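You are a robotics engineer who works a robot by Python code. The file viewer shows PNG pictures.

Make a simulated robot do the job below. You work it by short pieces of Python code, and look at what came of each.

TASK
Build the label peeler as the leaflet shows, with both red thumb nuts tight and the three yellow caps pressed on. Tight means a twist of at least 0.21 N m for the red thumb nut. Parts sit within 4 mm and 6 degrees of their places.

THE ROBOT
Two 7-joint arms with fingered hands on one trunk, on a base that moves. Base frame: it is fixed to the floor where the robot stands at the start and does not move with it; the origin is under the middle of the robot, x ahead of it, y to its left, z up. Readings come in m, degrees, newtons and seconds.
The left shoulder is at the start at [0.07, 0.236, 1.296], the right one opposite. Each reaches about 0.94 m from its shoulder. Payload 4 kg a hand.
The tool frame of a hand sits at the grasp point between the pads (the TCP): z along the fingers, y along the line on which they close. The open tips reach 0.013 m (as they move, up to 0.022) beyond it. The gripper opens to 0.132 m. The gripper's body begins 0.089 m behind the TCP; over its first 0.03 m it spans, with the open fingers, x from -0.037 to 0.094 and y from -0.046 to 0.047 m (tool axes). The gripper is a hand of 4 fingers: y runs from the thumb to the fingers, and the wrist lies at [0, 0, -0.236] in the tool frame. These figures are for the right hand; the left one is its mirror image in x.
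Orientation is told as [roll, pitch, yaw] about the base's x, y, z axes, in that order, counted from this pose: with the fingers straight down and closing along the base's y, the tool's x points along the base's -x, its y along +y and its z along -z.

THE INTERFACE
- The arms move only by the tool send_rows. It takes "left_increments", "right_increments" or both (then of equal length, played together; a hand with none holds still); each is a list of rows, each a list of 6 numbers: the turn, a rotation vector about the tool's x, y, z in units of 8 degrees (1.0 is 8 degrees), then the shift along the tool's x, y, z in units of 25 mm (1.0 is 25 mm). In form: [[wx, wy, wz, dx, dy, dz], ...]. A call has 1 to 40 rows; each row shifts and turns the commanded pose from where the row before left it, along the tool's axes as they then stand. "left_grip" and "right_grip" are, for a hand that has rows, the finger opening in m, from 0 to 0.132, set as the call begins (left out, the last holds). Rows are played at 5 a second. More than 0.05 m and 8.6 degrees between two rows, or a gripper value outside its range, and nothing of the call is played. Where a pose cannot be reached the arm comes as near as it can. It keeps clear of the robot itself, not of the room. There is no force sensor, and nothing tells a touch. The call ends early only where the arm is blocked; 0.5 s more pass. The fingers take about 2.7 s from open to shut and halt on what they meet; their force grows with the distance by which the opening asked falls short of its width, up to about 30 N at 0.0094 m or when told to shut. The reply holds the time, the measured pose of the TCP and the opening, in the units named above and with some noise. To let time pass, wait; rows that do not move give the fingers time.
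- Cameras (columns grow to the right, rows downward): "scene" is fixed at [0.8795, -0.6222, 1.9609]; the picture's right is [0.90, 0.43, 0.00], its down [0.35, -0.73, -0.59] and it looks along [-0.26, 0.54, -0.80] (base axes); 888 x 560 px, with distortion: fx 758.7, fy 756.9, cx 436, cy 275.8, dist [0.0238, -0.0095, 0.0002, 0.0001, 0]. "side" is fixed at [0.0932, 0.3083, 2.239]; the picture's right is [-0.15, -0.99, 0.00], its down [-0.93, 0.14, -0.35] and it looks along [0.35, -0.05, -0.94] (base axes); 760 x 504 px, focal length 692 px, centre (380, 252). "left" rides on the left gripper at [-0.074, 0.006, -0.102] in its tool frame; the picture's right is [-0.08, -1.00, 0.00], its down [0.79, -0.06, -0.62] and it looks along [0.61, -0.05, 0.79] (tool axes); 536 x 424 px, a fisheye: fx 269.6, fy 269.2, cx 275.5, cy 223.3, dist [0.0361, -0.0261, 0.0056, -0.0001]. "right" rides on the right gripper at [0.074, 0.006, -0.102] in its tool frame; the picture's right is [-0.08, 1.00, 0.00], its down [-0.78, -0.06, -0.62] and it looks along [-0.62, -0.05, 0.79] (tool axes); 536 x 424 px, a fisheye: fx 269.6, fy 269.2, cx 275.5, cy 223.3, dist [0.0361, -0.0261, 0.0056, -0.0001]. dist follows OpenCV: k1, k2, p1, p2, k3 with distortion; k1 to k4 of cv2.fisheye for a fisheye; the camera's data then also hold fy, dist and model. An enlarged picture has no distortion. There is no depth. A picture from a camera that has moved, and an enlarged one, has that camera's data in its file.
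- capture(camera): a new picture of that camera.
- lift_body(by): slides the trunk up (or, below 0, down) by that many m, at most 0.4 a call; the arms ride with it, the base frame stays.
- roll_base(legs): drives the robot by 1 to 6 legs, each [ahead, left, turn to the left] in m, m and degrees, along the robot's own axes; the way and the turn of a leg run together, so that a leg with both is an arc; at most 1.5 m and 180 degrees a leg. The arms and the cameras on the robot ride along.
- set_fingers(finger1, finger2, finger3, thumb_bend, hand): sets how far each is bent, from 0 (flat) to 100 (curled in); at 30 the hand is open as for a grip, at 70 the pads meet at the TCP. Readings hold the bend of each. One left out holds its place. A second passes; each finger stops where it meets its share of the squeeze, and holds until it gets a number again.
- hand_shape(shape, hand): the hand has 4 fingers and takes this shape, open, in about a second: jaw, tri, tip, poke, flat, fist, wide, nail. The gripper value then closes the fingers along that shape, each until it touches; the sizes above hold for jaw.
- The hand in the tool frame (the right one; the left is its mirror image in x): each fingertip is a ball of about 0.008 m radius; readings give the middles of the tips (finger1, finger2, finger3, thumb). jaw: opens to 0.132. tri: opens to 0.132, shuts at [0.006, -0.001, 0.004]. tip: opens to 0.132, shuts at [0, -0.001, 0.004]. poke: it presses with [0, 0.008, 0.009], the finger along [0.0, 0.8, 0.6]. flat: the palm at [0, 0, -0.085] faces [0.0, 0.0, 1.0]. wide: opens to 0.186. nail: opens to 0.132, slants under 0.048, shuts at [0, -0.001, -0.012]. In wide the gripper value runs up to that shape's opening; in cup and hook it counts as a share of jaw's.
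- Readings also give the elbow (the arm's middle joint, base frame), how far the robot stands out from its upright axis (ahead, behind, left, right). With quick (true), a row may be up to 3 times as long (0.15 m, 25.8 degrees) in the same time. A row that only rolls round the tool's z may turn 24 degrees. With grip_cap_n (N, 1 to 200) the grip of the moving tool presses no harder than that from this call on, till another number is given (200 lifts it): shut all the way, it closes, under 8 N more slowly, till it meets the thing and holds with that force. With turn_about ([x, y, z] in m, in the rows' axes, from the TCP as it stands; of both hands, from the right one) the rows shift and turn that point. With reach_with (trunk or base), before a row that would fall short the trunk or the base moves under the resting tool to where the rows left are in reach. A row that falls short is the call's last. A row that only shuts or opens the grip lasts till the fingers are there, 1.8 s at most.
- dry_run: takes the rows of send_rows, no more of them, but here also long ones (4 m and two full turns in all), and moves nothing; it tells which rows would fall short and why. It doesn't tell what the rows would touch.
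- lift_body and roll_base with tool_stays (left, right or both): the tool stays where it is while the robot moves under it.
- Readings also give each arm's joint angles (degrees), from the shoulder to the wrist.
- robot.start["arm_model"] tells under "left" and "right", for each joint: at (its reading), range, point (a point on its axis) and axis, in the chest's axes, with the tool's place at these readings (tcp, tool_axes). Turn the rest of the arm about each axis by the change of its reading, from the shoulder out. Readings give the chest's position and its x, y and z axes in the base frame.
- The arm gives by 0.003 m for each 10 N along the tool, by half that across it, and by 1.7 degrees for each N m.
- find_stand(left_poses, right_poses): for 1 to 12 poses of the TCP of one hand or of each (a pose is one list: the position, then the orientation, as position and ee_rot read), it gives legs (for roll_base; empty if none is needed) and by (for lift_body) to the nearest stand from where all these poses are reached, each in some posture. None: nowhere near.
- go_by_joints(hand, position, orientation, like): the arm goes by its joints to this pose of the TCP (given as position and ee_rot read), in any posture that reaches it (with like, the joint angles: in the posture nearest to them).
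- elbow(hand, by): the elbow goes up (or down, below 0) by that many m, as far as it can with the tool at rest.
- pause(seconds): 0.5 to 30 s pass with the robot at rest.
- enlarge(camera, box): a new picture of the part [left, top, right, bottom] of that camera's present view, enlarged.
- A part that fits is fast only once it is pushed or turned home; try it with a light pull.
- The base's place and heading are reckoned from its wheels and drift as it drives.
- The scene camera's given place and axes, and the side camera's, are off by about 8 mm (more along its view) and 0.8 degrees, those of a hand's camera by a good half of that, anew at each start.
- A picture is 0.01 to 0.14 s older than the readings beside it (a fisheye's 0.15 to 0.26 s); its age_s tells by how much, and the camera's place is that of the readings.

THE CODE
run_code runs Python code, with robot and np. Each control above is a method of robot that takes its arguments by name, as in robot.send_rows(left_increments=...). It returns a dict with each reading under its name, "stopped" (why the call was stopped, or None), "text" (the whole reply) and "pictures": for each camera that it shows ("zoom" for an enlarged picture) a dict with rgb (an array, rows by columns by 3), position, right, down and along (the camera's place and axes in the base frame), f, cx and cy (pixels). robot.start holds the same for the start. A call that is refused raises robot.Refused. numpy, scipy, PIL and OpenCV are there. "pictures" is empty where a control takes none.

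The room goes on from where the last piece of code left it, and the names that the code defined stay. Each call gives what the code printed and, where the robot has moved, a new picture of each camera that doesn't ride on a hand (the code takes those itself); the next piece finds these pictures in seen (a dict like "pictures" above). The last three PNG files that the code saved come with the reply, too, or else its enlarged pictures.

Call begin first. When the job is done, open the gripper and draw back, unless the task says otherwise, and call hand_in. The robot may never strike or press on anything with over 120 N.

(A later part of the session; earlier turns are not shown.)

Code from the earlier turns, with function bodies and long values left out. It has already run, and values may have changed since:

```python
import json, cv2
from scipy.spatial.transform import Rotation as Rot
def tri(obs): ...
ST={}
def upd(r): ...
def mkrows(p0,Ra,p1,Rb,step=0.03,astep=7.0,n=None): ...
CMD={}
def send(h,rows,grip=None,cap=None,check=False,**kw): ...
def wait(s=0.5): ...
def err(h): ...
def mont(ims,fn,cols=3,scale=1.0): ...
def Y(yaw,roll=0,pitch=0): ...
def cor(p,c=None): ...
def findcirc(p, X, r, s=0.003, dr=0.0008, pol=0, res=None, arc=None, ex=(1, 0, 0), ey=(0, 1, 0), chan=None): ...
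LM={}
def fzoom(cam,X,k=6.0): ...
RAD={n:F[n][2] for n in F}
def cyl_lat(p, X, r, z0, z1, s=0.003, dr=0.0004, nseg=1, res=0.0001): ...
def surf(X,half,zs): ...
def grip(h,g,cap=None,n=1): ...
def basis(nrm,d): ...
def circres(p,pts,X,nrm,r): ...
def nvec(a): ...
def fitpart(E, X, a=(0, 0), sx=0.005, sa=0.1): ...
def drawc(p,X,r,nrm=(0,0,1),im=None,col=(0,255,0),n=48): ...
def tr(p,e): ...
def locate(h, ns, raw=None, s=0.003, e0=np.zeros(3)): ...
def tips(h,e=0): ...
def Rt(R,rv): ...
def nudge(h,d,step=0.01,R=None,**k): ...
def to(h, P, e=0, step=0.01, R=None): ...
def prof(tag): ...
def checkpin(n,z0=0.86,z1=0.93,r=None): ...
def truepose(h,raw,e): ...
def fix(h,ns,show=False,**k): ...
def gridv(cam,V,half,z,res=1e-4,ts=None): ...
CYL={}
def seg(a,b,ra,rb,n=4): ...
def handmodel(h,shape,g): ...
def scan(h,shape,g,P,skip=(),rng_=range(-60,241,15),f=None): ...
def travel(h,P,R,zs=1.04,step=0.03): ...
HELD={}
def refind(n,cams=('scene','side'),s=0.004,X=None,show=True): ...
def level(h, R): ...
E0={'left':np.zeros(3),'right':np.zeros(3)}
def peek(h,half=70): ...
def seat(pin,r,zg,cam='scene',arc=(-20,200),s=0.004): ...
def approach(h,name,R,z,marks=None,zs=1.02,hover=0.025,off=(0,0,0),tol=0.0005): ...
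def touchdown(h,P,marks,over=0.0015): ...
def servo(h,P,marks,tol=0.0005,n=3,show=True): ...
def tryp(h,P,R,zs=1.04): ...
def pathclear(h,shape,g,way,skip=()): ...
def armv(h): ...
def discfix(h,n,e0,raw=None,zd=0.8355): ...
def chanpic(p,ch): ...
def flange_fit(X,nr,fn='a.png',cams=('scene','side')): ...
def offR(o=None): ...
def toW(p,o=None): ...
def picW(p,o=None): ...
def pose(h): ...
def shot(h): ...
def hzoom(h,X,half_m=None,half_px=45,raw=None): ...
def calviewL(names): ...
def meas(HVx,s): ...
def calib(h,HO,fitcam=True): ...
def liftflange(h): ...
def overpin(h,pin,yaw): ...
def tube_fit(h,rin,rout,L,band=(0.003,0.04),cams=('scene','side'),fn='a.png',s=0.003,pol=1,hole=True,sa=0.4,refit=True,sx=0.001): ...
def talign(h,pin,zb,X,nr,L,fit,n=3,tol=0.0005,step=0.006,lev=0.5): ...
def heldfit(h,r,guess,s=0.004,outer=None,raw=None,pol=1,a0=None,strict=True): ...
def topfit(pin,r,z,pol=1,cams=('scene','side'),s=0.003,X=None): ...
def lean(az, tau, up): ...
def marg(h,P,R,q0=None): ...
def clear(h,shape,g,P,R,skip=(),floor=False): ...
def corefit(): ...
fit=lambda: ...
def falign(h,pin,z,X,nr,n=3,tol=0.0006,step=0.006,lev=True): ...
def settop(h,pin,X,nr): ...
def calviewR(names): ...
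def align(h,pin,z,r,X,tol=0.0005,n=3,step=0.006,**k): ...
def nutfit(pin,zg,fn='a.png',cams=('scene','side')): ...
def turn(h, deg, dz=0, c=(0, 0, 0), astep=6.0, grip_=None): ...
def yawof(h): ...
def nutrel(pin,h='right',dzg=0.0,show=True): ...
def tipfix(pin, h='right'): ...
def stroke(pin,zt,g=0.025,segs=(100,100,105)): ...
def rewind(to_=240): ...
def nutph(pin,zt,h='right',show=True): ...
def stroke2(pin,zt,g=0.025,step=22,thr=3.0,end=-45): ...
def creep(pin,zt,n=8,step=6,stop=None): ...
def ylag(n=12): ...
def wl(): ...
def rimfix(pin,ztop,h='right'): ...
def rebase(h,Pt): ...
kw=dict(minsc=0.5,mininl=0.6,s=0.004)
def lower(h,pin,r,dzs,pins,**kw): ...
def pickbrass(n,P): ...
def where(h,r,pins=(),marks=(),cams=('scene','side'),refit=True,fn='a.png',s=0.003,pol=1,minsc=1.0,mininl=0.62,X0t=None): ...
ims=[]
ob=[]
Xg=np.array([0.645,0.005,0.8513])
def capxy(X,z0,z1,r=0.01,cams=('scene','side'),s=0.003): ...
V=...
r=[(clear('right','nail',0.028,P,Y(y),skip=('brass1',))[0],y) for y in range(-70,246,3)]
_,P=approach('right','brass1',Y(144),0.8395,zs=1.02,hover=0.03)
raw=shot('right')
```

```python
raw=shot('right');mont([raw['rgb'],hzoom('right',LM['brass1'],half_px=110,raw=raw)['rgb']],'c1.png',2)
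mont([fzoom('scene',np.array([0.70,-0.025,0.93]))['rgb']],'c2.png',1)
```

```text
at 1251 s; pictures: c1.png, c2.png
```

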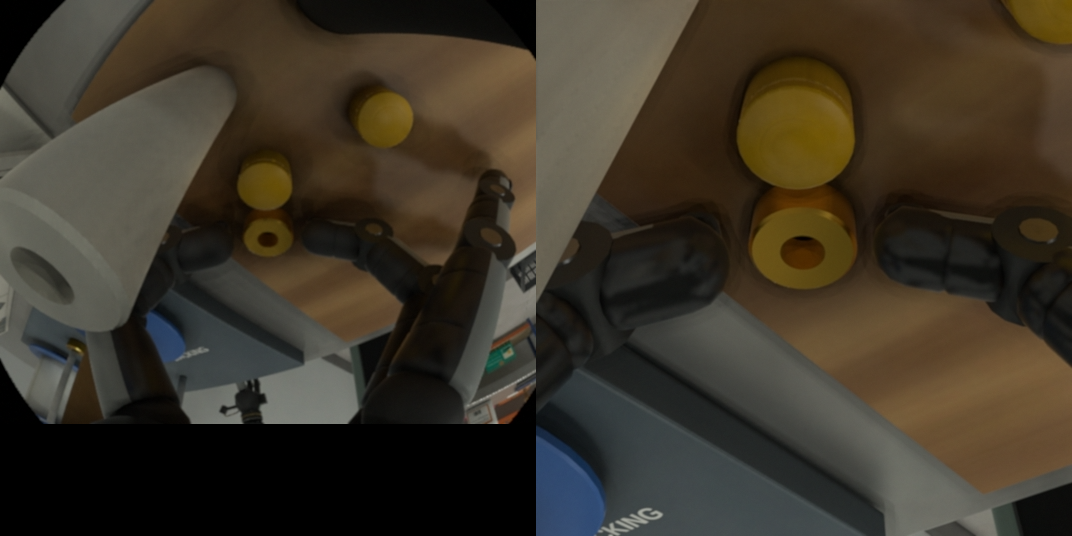

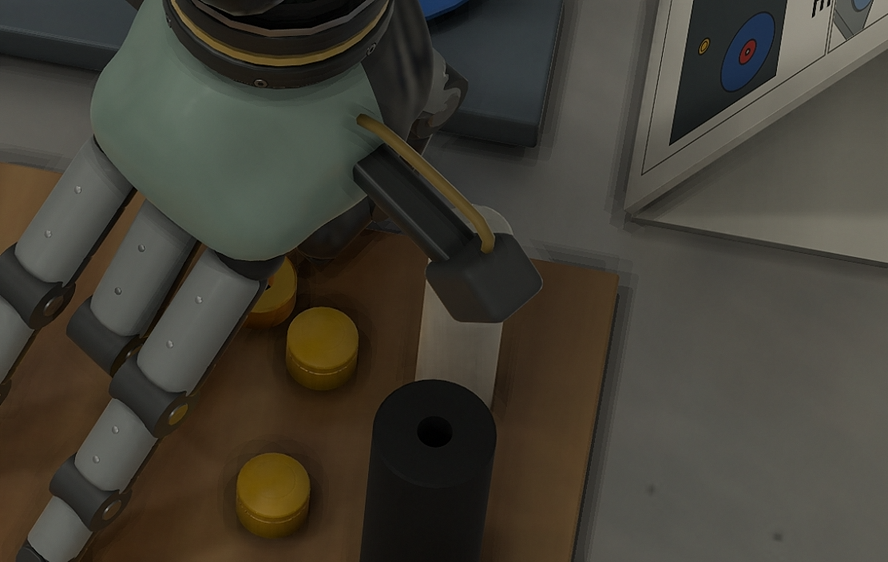

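```python
P[2]=0.8380
Pt=touchdown('right',P,['brass1'],over=0.0018);print(ST['right_fingertips'])
grip('right',0.0135,n=3);wait();print(ST['right_finger_gap'],ST['right_fingertips'])
nudge('right',[0,0,0.008],step=0.002);wait();print(ST['right_finger_gap'],ST['right_fingertips'])
v=heldfit('right',RAD['brass1'],(0,0,-0.013),strict=False)
nudge('right',[0,0,0.016],step=0.004);wait();print(ST['right_finger_gap'],ST['right_fingertips'])
v2=heldfit('right',RAD['brass1'],HELD['right'][0],strict=False)
mont([v,v2],'a.png',2)
```

```text
e [-1.48 -0.55 -1.2 ] res 0.012 ['brass1'] true-cmd [-4.04  1.45  0.7 ] [ 0.49  0.12 -0.09]
  at [0.31 0.44 0.13]
[[0.0232, 0.1033, -0.0116], [0.0, 0.0229, -0.012], [-0.0227, 0.103, -0.0118], [0.0001, -0.0246, -0.0132]]
0.0163 [[0.0227, 0.099, -0.0091], [0.0, 0.0146, -0.0119], [-0.0231, 0.0986, -0.0101], [-0.0006, -0.019, -0.0131]]
0.0162 [[0.0233, 0.0884, -0.003], [0.0, 0.015, -0.011], [-0.0226, 0.0918, -0.0041], [-0.0006, -0.019, -0.0131]]
held at [ -0.62  -1.06 -13.13] tilt(tool x,y) deg [-1.29  0.78] world tilt [-1.04  0.25] res 0.001
0.0162 [[0.023, 0.0788, 0.003], [0.0, 0.015, -0.011], [-0.0228, 0.0888, -0.0007], [-0.0006, -0.019, -0.0131]]
held at [ -0.8   -1.1  -12.91] tilt(tool x,y) deg [-1.17  0.82] world tilt [-1.15 -0.59] res 0.001
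at 1259 s; pictures: scene, side, a.png
```

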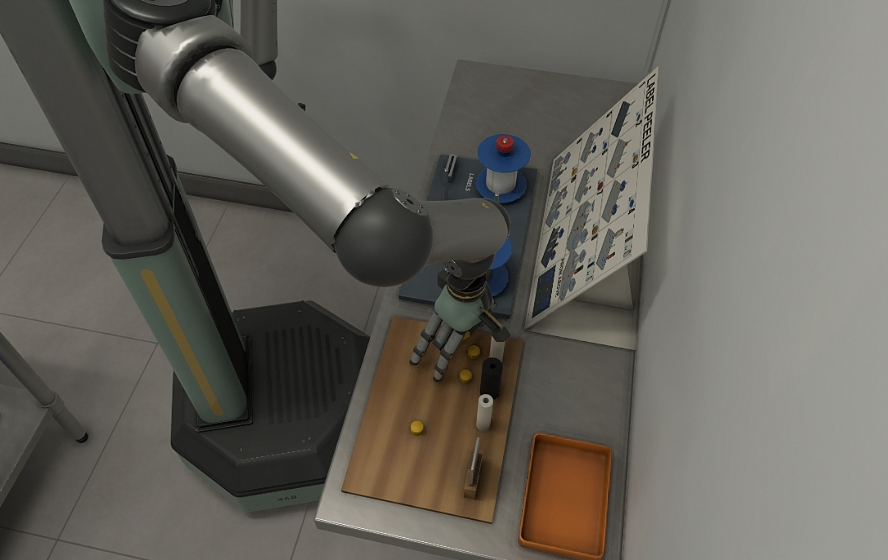

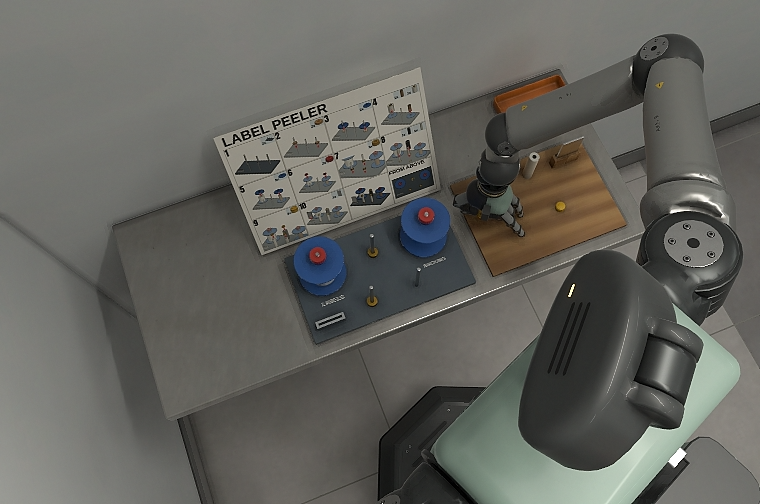

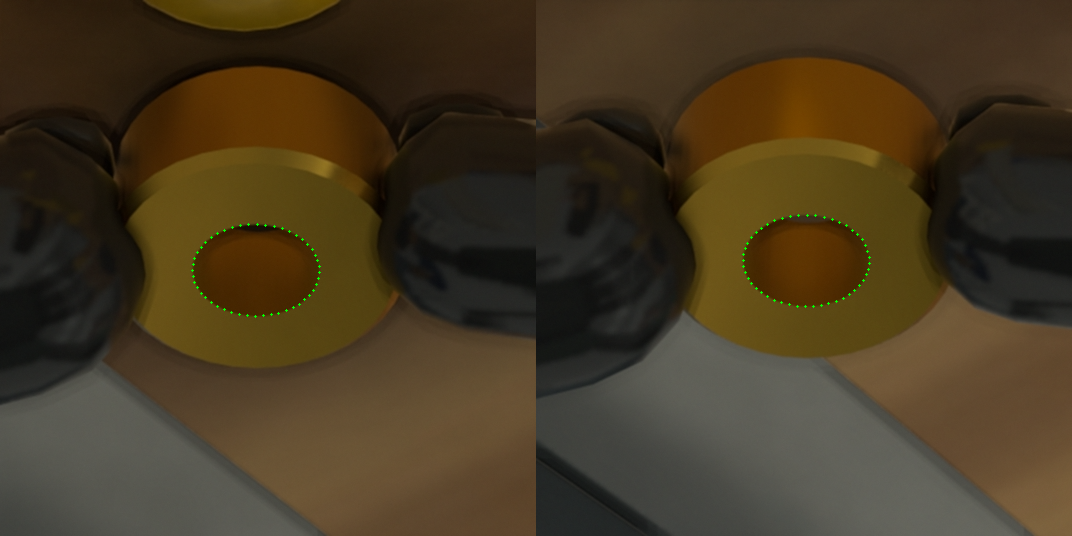

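```python
def smooth(h,P,R=None,vmax=0.01,amax=3.0,check=True,send_=True,shape=None,g=None,skip=()):
    p,Ra=CMD[h];R=Ra if R is None else R;P=np.array(P,float);rv=Rot.from_matrix(Ra.T@R).as_rotvec()
    n=int(np.ceil(max(np.linalg.norm(P-p)/vmax,np.degrees(np.linalg.norm(rv))/amax,1)))+3
    w=np.minimum(1,np.minimum(np.arange(1,n+1),np.arange(n,0,-1))/4.);s=np.cumsum(w)/w.sum();rows=[];pp,RR=p,Ra;mc=(1e9,)
    for t in s:
        p2=p+(P-p)*t;R2=Ra@Rot.from_rotvec(rv*t).as_matrix();rows+=mkrows(pp,RR,p2,R2,n=1);pp,RR=p2,R2
        if shape: mc=min(mc,clear(h,shape,g,p2,R2,skip)[0])
    if shape:
        print('min clearance',mc)
        if mc[0]<3: raise RuntimeError('too close')
    if send_: return send(h,rows,check=check)
CYL.pop('brass1',None)
p=CMD['right'][0]
smooth('right',np.r_[p[:2]+[-0.02,-0.005],0.935],vmax=0.008);wait();v=heldfit('right',RAD['brass1'],HELD['right'][0])
R=level('right',Y(118))
smooth('right',[0.535,0.05,0.965],R,vmax=0.008,shape='nail',g=0.016);wait();v=heldfit('right',RAD['brass1'],HELD['right'][0])
pin='pR';T=LM[pin]+[0,0,0.010+0.014]
smooth('right',T-R@HELD['right'][0]+[0.002,-0.001,0],R,vmax=0.008,shape='nail',g=0.016,skip=('pR',));wait()
pins=[(pin,0.915,0.935),('pM',0.90,0.945),('pL',0.92,0.945)]
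X,nr=where('right',RAD['brass1'],pins=pins,**kw);print((X-T)*1e3)
mont([shot('right')],'b.png',1,1.3)
```

```text
held at [ -1.31  -0.66 -12.47] tilt(tool x,y) deg [-3.83  2.18] world tilt [-4.16 -0.84] res 0.001
min clearance (29.6, 'topB')
held at [ -1.31  -0.66 -12.46] tilt(tool x,y) deg [-4.06  2.2 ] world tilt [-0.24  0.13] res 0.001
min clearance (28.3, 'topB')
held at [ -1.37  -1.18 -12.31] tilt(tool x,y) deg [-4.29 -0.11] world tilt [1.25 1.93] res 0.000
  used ['pL', 'pM', 'pR', 'prior', 'scene'] e [-1.98 -0.53  1.26] rot [-0.02 -0.03 -0.08] sig [0.18 0.3  0.4 ] chi [ 0.  -0.2 -0.   0.2  0.2]
[-1.2066  0.358  -0.0575]
at 1271 s; pictures: scene, side, a.png, b.png
```

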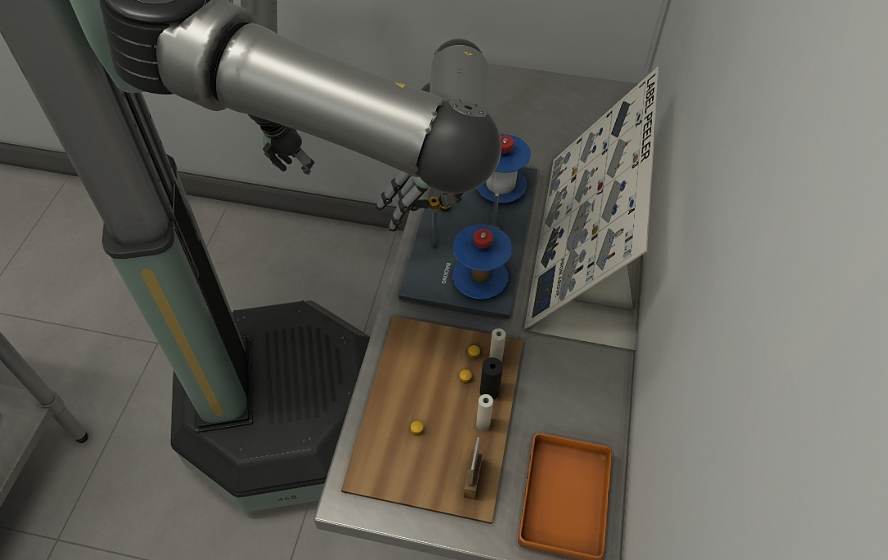

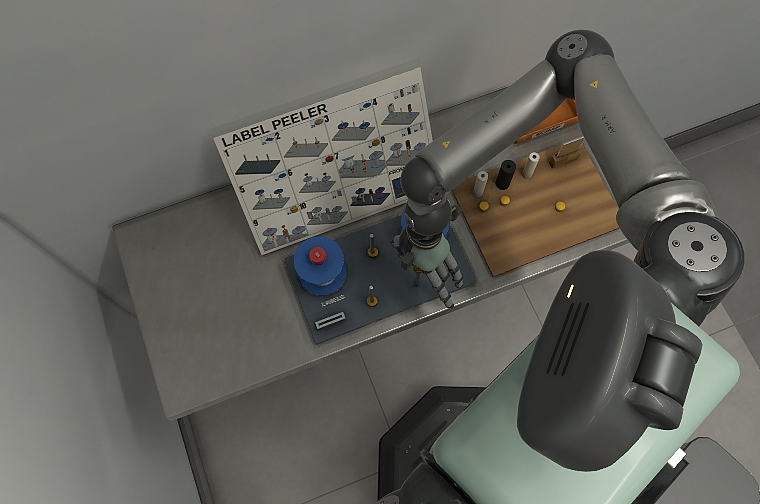

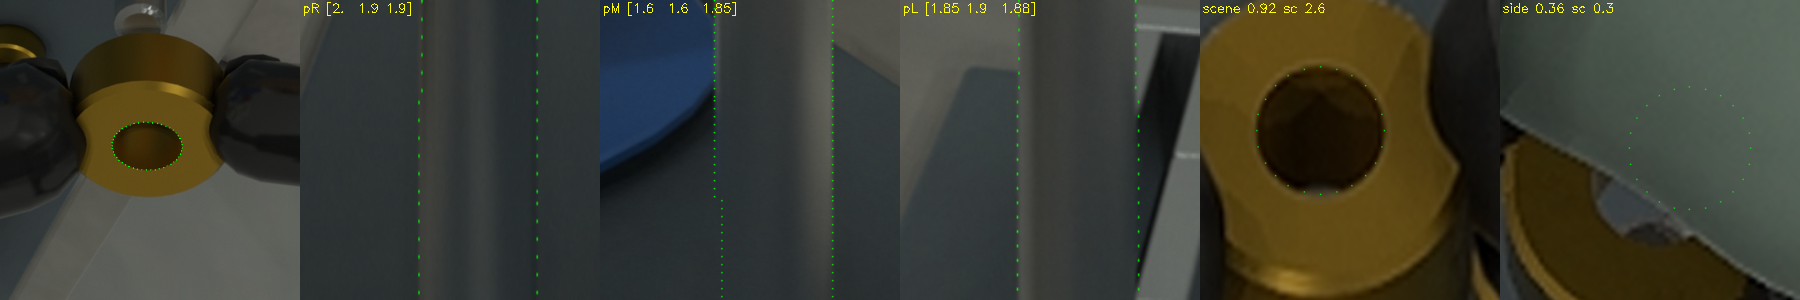

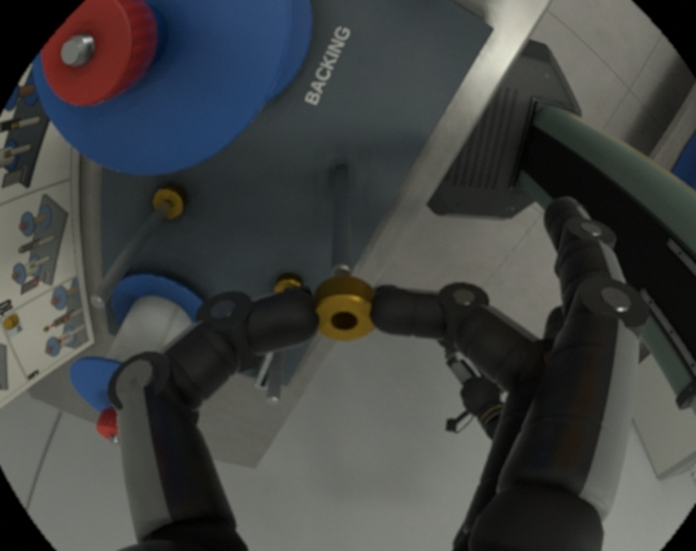

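```python
R2=level('right',CMD['right'][1]);Pc=CMD['right'][0]+CMD['right'][1]@HELD['right'][0]
smooth('right',Pc+(LM[pin]+[0,0,0.013]-X)-R2@HELD['right'][0],R2,vmax=0.004,check=False);wait()
X,nr=where('right',RAD['brass1'],pins=pins,**kw);print((X-LM[pin])*1e3)
if np.linalg.norm((X-LM[pin])[:2])>0.0004: X=align('right',pin,LM[pin][2]+0.012,RAD['brass1'],X,tol=0.0005,pins=pins,n=2,**kw)
pins=[(pin,0.905,0.925),('pM',0.90,0.945),('pL',0.92,0.945)]
if np.linalg.norm((X-LM[pin])[:2])<0.0009: X,ok=lower('right',pin,RAD['brass1'],(0.0045,0.004),pins,**kw)
```

```text
held at [ -1.33  -1.15 -12.35] tilt(tool x,y) deg [-4.35 -0.08] world tilt [0.25 0.03] res 0.000
  used ['pL', 'pM', 'pR', 'prior', 'scene'] e [-0.7  -0.96 -0.48] rot [ 0.04 -0.09 -0.13] sig [0.17 0.29 0.4 ] chi [-0.2 -0.1 -0.2  0.5 -0.1]
[ 1.1992  0.3697 13.5252]
held at [ -1.32  -1.15 -12.37] tilt(tool x,y) deg [-4.34 -0.1 ] world tilt [0.22 0.13] res 0.000
  used ['pL', 'pM', 'pR', 'prior', 'scene'] e [-0.49 -0.34  0.28] rot [-0.   -0.01 -0.04] sig [0.17 0.29 0.4 ] chi [ 0.  -0.1 -0.   0.1  0. ]
off [ 0.26  0.07 -1.18] z 0.9632
held at [ -1.28  -0.61 -12.6 ] tilt(tool x,y) deg [-6.18  2.08] world tilt [-2.59  0.13] res 0.000
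  used ['pL', 'pM', 'pR', 'prior', 'scene'] e [-1.65 -0.71 -0.57] rot [ 0.08 -0.13 -0.11] sig [0.17 0.29 0.4 ] chi [-0.6 -0.1 -0.2  0.8 -0.1]
    [-0.36 -0.24  7.33]
held at [ -1.2   -0.64 -12.3 ] tilt(tool x,y) deg [-6.72  2.69] world tilt [-3.4   0.01] res 0.001
  used ['pL', 'pM', 'pR', 'prior', 'scene'] e [-1.88 -1.13  0.86] rot [ 0.01 -0.07 -0.12] sig [0.17 0.28 0.39] chi [-0.2 -0.3  0.   0.5  0.1]
    [-0.47 -0.31  3.63]
at 1276 s; pictures: scene, side, a.png
```

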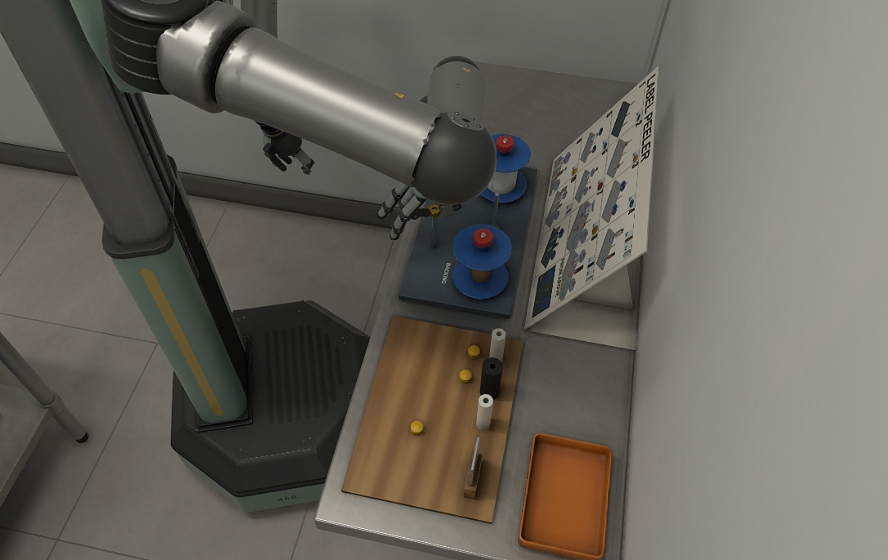

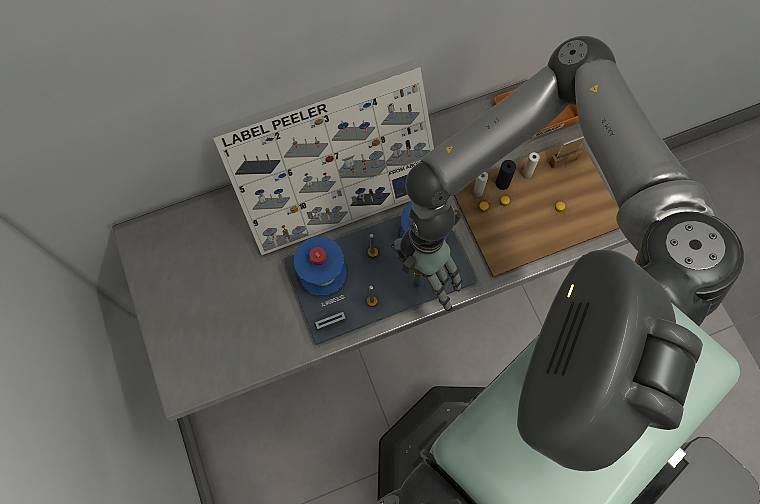

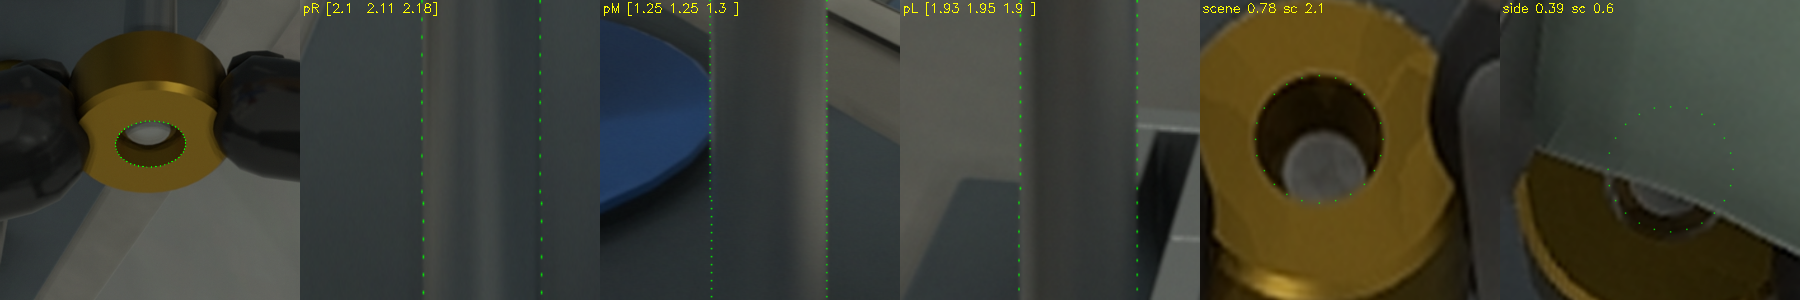

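```python
nudge('right',[0.0003,0.0002,-0.012],step=0.003);wait();a=shot('right');print(ST['right_finger_gap'],pose('right')[0])
smooth('right',CMD['right'][0]+[0,0,-0.054],vmax=0.005,shape='nail',g=0.028,skip=('pR',));wait();b=shot('right');print(ST['right_finger_gap'],pose('right')[0],pose('right')[0]-CMD['right'][0])
grip('right',0.028,n=2);wait();c=shot('right')
nudge('right',[0,0,0.14],step=0.015);wait()
CYL['spR']=(LM['pR'][:2],0.011,0.8495,0.8595)
mont([a,b,c],'a.png',3,1.0)
for n,g in[('white1',0.036),('white2',0.036),('black',0.046)]:
    for sh in['tip','jaw']:
        P=np.r_[LM[n][:2],0.918];print(n,sh);scan('right',sh,g,P,skip=(n,))
```

```text
0.0156 [0.5114 0.1689 0.9309]
min clearance (17.1, 'topB')
0.0158 [0.5124 0.1688 0.8776] [-0.0021  0.0022  0.0007]
white1 tip
-60: 4.0 leaflet | -45: 3.2 leaflet | -30: 8.7 black | -15: 2.9 black | 0: 1.1 black | 15: 3.7 black | 30: 6.0 topB | 45: 12.0 topB | 60: 26.8 black | 75: 34.4 black | 90: 40.7 black | 105: 34.2 black | 120: 26.8 black | 135: 16.6 black | 150: 6.1 black | 165: -3.7 white2 | 180: -5.0 black | 195: -2.5 white2 | 210: 7.9 black | 225: 18.6 black | 240: 28.3 black
white1 jaw
-60: 25.3 black | -45: 16.8 black | -30: 8.7 black | -15: 2.9 black | 0: 1.1 black | 15: 3.7 black | 30: 10.0 black | 45: 18.4 black | 60: 26.8 black | 75: 29.2 black | 90: 20.2 black | 105: 11.6 black | 120: 3.8 black | 135: -4.9 black | 150: -5.8 black | 165: -4.7 black | 180: -5.0 black | 195: -5.6 black | 210: -5.8 black | 225: -3.6 black | 240: 5.5 black
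white2 tip
-60: 26.8 black | -45: 16.6 black | -30: 6.1 black | -15: -3.7 white1 | 0: -5.0 black | 15: -2.5 white1 | 30: 7.9 black | 45: 18.6 black | 60: 28.3 black | 75: 35.4 black | 90: 40.0 black | 105: 33.2 black | 120: 25.3 black | 135: 16.8 black | 150: 8.7 black | 165: -6.4 peel | 180: 1.1 black | 195: -9.2 peel | 210: 10.0 black | 225: 18.4 black | 240: 26.8 black
white2 jaw
-60: 3.8 black | -45: -4.9 black | -30: -5.8 black | -15: -4.7 black | 0: -5.0 black | 15: -5.6 black | 30: -5.8 black | 45: -3.6 black | 60: 5.5 black | 75: 13.1 black | 90: 21.8 black | 105: 30.8 black | 120: 25.3 black | 135: 14.8 peel | 150: 8.3 peel | 165: 2.9 black | 180: 1.1 black | 195: 3.7 black | 210: 8.3 peel | 225: 13.3 peel | 240: 24.4 peel
black tip
-60: 30.6 white2 | -45: 21.0 white2 | -30: 9.6 white1 | -15: -1.0 white1 | 0: -5.0 white1 | 15: 0.6 white1 | 30: 11.8 white1 | 45: 22.8 white2 | 60: 32.2 white2 | 75: 40.7 white2 | 90: 47.1 white1 | 105: 39.3 white1 | 120: 30.6 white1 | 135: 21.0 white1 | 150: 9.6 white2 | 165: -1.0 white2 | 180: -5.0 white2 | 195: 0.6 white2 | 210: 11.8 white2 | 225: 22.8 white1 | 240: 32.2 white1
black jaw
-60: 9.2 white1 | -45: -0.6 white1 | -30: -5.8 white1 | -15: -4.2 white1 | 0: -5.0 white1 | 15: -5.4 white1 | 30: -5.8 white1 | 45: 1.0 white1 | 60: 10.7 white1 | 75: 19.9 white1 | 90: 28.2 white2 | 105: 18.2 white2 | 120: 9.2 white2 | 135: -0.6 white2 | 150: -5.7 white2 | 165: -4.2 white2 | 180: -5.0 white2 | 195: -5.4 white2 | 210: -5.7 white2 | 225: 1.0 white2 | 240: 10.7 white2
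at 1287 s; pictures: scene, side, a.png
```

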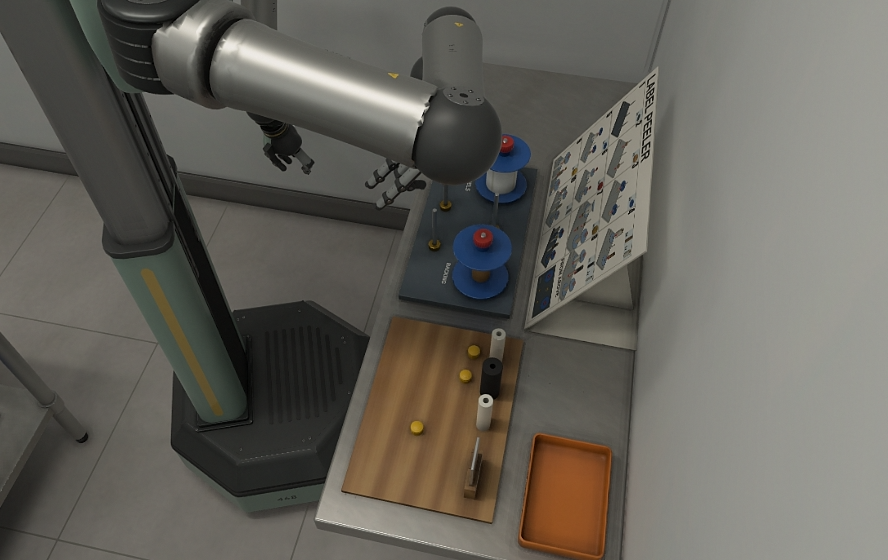

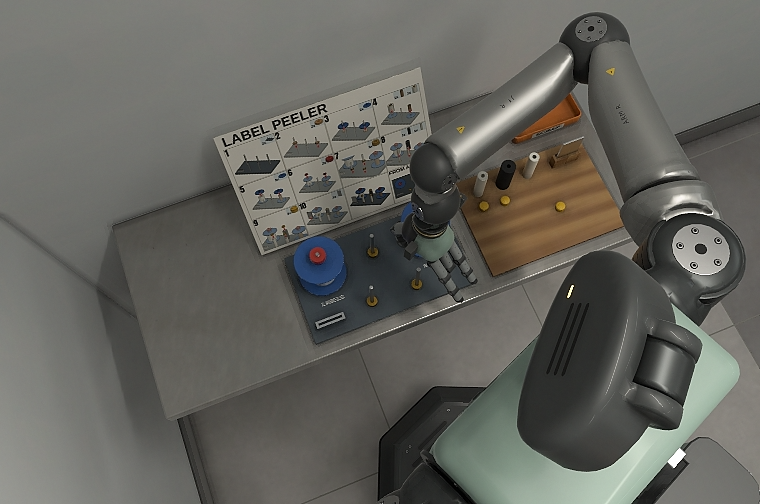

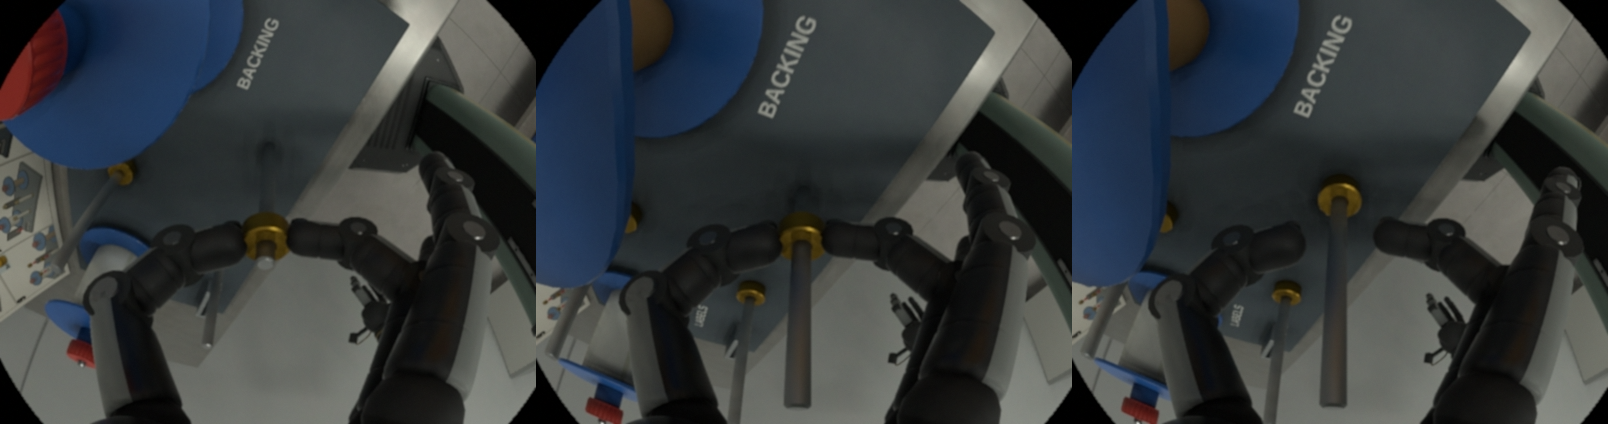

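```python
upd(robot.hand_shape(shape='tip',hand='right'));grip('right',0.046);wait()
E0['right']=np.zeros(3)
rebase('right',pose('right')[0]+np.array([-0.001,-0.0005,0]))
_,P=approach('right','black',Y(90),0.914,zs=1.02,hover=0.035)
raw=shot('right');mont([raw['rgb'],hzoom('right',LM['black'],half_px=110,raw=raw)['rgb']],'b1.png',2)
```

```text
off mm [ 0.37 -0.58 -0.75] true-cmd [-1.3 -0.9 -0.2]
  off mm [0.04 0.18 0.48] true-cmd [-1.2 -0.7  0.2]
at 1299 s; pictures: scene, side, b1.png
```

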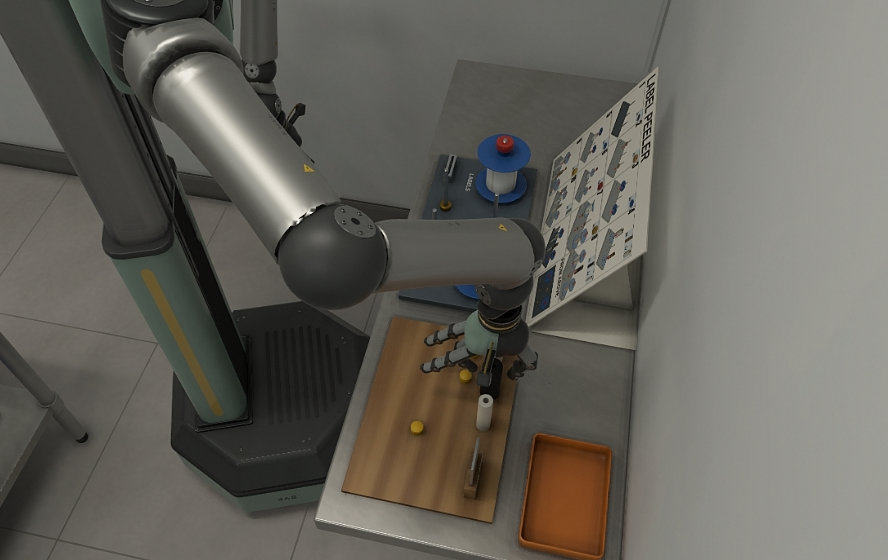

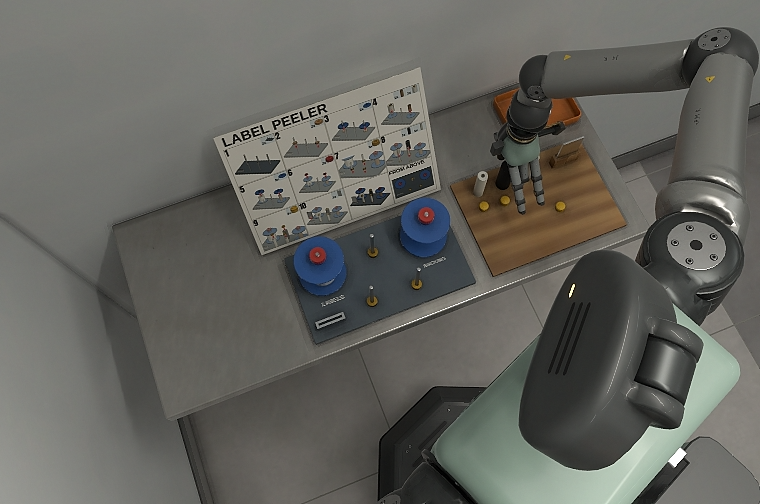

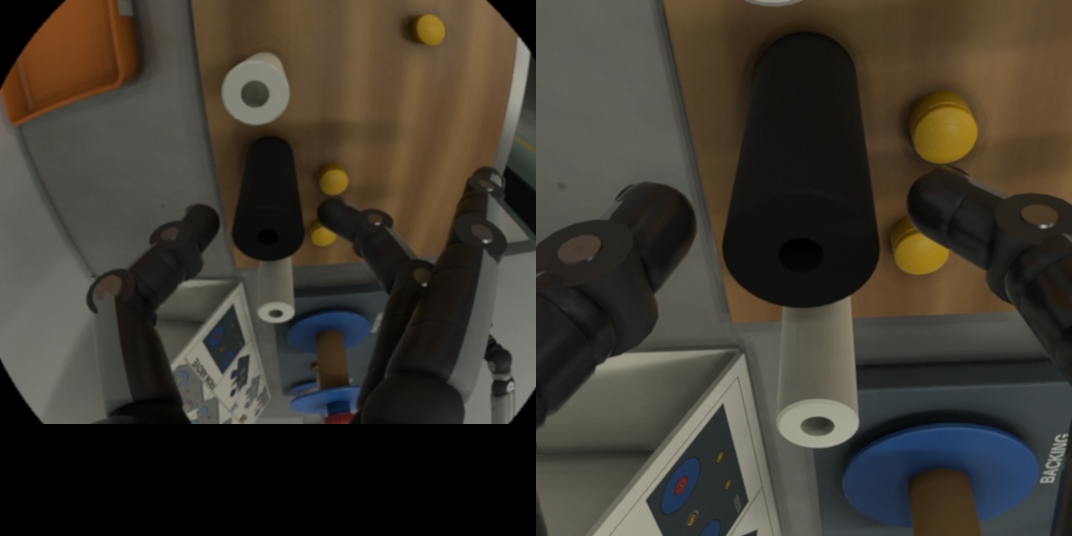

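```python
grip('right',0.035,n=2);wait();grip('right',0.021,n=3);wait();print(ST['right_finger_gap'],ST['right_fingertips'])
smooth('right',CMD['right'][0]+[0,0,0.02],vmax=0.004);wait()
v=heldfit('right',RAD['black'],(0,0,-0.008),strict=False);print(ST['right_finger_gap'])
X,nr=tube_fit('right',RAD['black'],0.016,0.084,fn='b2.png',refit=False)
mont([v,peek('right',110)['rgb']],'b1.png',2)
```

```text
0.027 [[0.0234, 0.0827, 0.0017], [-0.0002, 0.0199, 0.005], [-0.0233, 0.0858, -0.0001], [-0.0001, -0.0225, 0.0029]]
held at [-2.25  0.86 -7.79] tilt(tool x,y) deg [-0.63  1.35] world tilt [-1.2   0.11] res 0.002
0.0269
  used ['scene', 'side'] e [-0.64 -0.72  0.  ] tilt [-1.1   0.02] sig bottom [0.12 0.14] chi max 2.2
at 1305 s; pictures: scene, side, b2.png, b1.png
```

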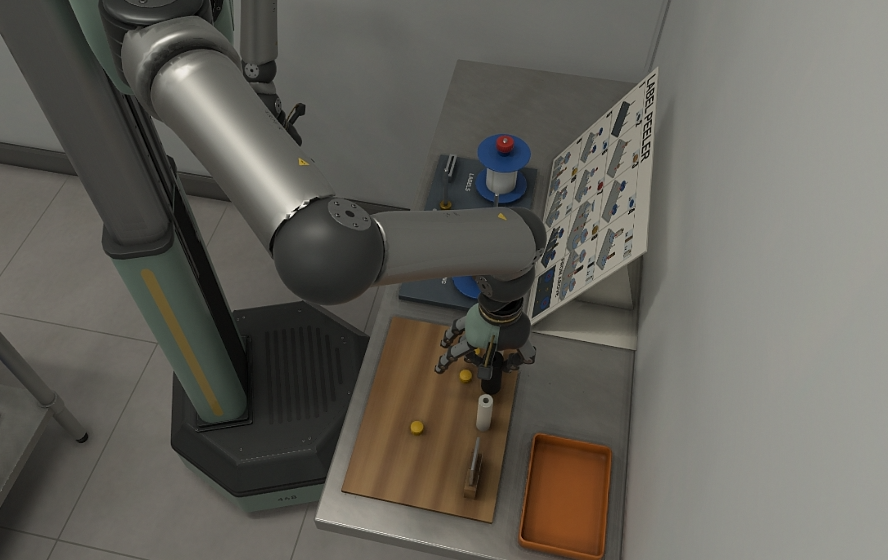

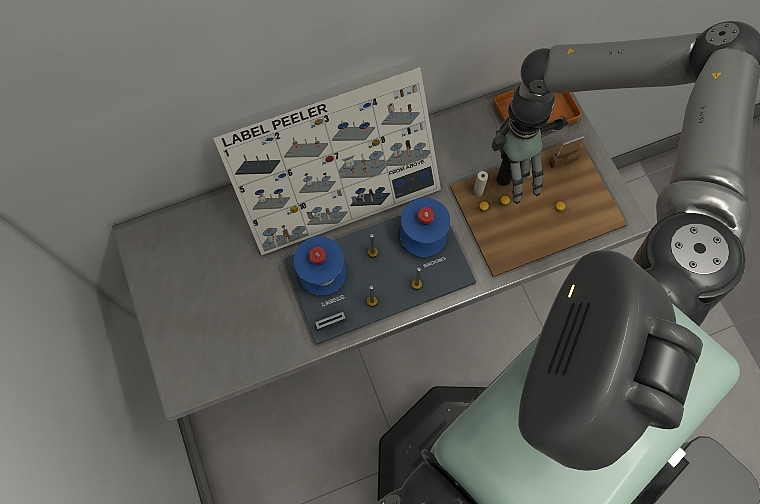

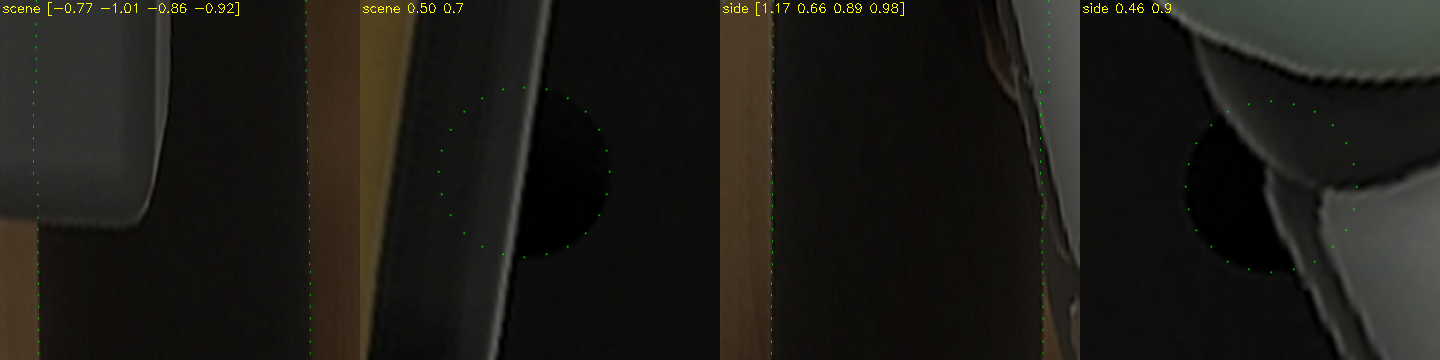

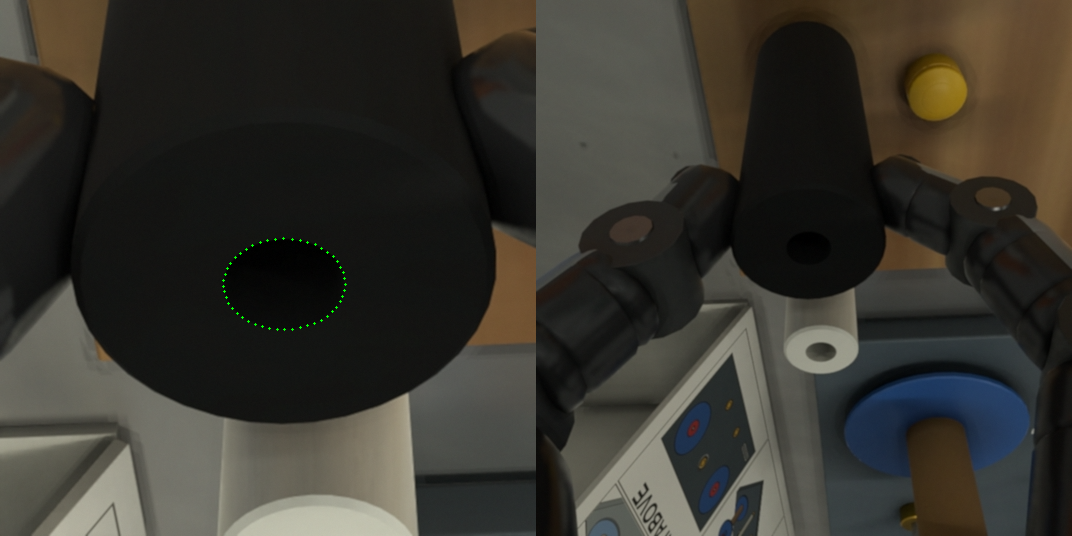

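```python
CYL.pop('black');pin='pM'
p=CMD['right'][0];smooth('right',np.r_[p[:2],1.075],vmax=0.012);
R=level('right',Y(122));Tt=LM[pin]+[0,0,0.084+0.045]
smooth('right',Tt-R@HELD['right'][0],R,vmax=0.012,shape='tip',g=0.027);wait()
v=heldfit('right',RAD['black'],HELD['right'][0],a0=HELD['right'][1]);R=level('right',CMD['right'][1])
smooth('right',LM[pin]+[0,0,0.084+0.012]-R@HELD['right'][0],R,vmax=0.008);wait()
fit=lambda:tube_fit('right',RAD['black'],0.016,0.084,band=(0.003,0.04),fn='b2.png',s=0.004)
X,nr=fit();print((X-nr*0.084-LM[pin])*1e3)
```

```text
min clearance (83.8, 'sB')
held at [-2.09  1.01 -8.27] tilt(tool x,y) deg [-0.84  1.46] world tilt [-0.17  0.14] res 0.003
held at [-2.26  0.98 -8.11] tilt(tool x,y) deg [-0.75  1.53] world tilt [ 0.13 -0.4 ] res 0.003
  used ['scene', 'scenehole', 'side'] e [-1.42 -0.68 -1.76] tilt [-0.08 -0.08] sig bottom [0.1  0.11] chi max 1.8
[ 0.1004 -1.2607 11.6342]
at 1318 s; pictures: scene, side, b2.png
```

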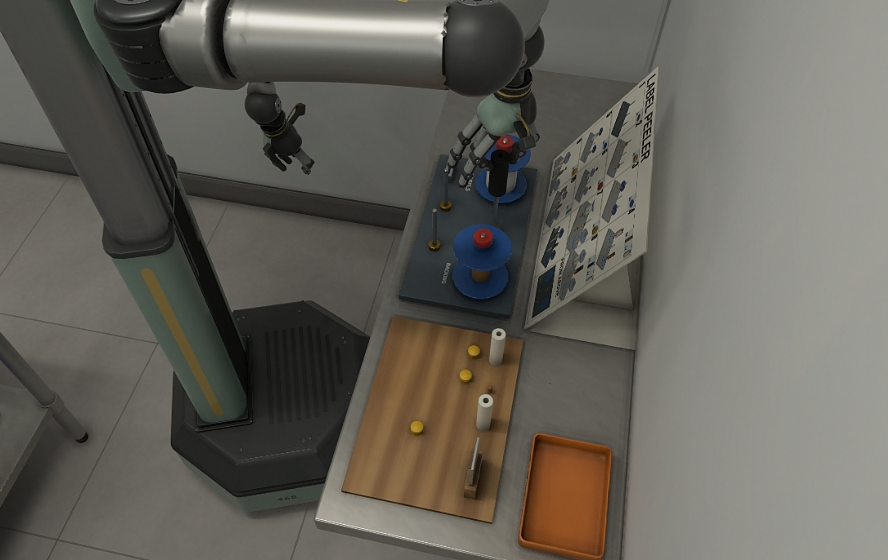

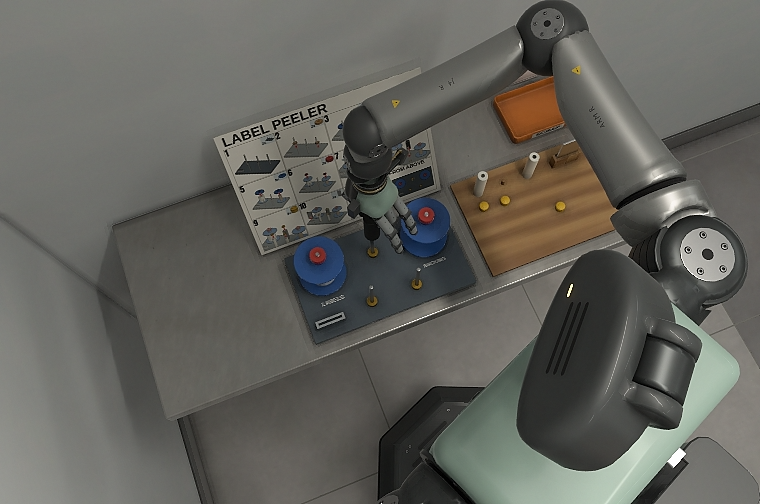

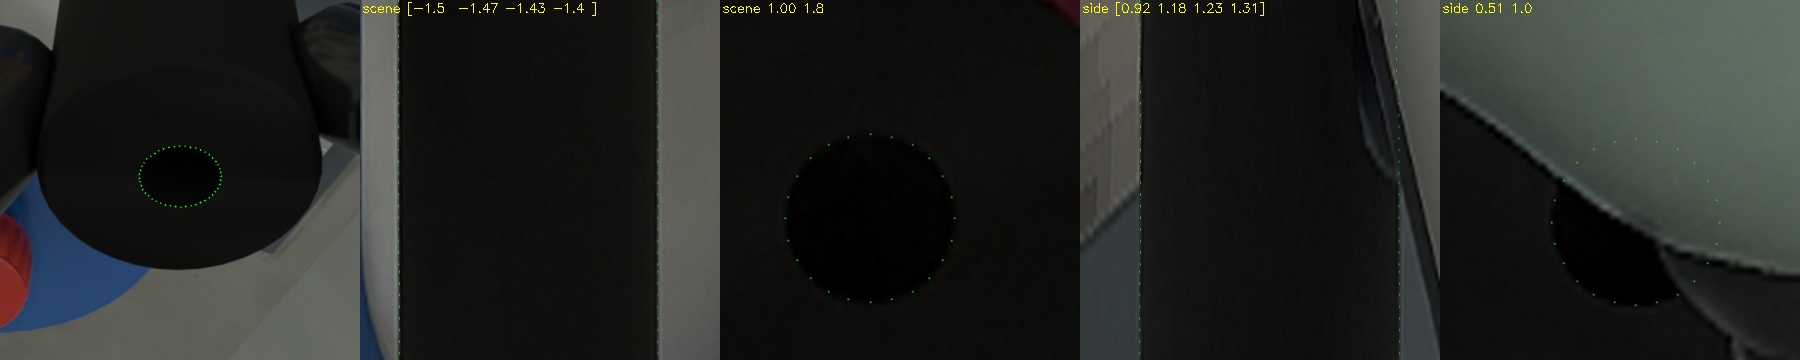

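```python
fit=lambda:tube_fit('right',RAD['black'],0.016,0.084,band=(0.003,0.028),fn='b2.png',s=0.003)
X,nr=talign('right',pin,LM[pin][2]+0.002,X,nr,0.084,fit,tol=0.0005,lev=0.7)
def tlower(pin,fit,dzs,L=0.084):
    for dz in dzs:
        h0,a0=[x.copy() for x in HELD['right']];nudge('right',[0,0,-dz],step=0.002);wait();X,nr=fit();print('   bottom',np.round((X-nr*L-LM[pin])*1e3,2))
        if np.linalg.norm(HELD['right'][0]-h0)>0.0012 or np.degrees(np.linalg.norm(HELD['right'][1]-a0))>1.5: print('moved in grip');return X,nr,False
    return X,nr,True
if np.linalg.norm((X-nr*0.084-LM[pin])[:2])<0.0008: X,nr,ok=tlower(pin,fit,(0.004,0.005))
mont([fzoom('scene',np.array([0.7135,-0.0653,0.845]))['rgb']],'b1.png',1)
```

```text
held at [-2.17  0.99 -8.21] tilt(tool x,y) deg [-0.79  1.5 ] world tilt [-0.01 -0.35] res 0.001
  used ['scene', 'scenehole', 'side'] e [-0.94 -1.62 -0.2 ] tilt [-0.04 -0.37] sig bottom [0.09 0.1 ] chi max 1.6
bottom off [ 0.14 -1.    0.57] z 0.9552
held at [-2.24  0.98 -8.13] tilt(tool x,y) deg [-0.83  1.48] world tilt [ 0.01 -0.21] res 0.002
  used ['scene', 'scenehole', 'side'] e [-0.44 -0.31  0.31] tilt [-0.13  0.01] sig bottom [0.09 0.1 ] chi max 0.6
bottom off [-0.33  0.35 -0.96] z 0.9537
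held at [-2.21  0.98 -8.19] tilt(tool x,y) deg [-0.82  1.48] world tilt [ 0.08 -0.4 ] res 0.002
  used ['scene', 'scenehole', 'side'] e [-0.58 -1.44 -0.46] tilt [ 0.01 -0.6 ] sig bottom [0.09 0.1 ] chi max 1.4
   bottom [-0.28  0.42 -1.84]
held at [-2.32  0.99 -8.13] tilt(tool x,y) deg [-1.14  1.51] world tilt [-0.13 -0.06] res 0.001
  used ['scene', 'scenehole', 'side'] e [-0.24 -1.09 -0.77] tilt [-0.22 -0.25] sig bottom [0.09 0.1 ] chi max 1.1
   bottom [-0.64  0.03 -7.11]
at 1324 s; pictures: scene, side, b2.png, b1.png
```

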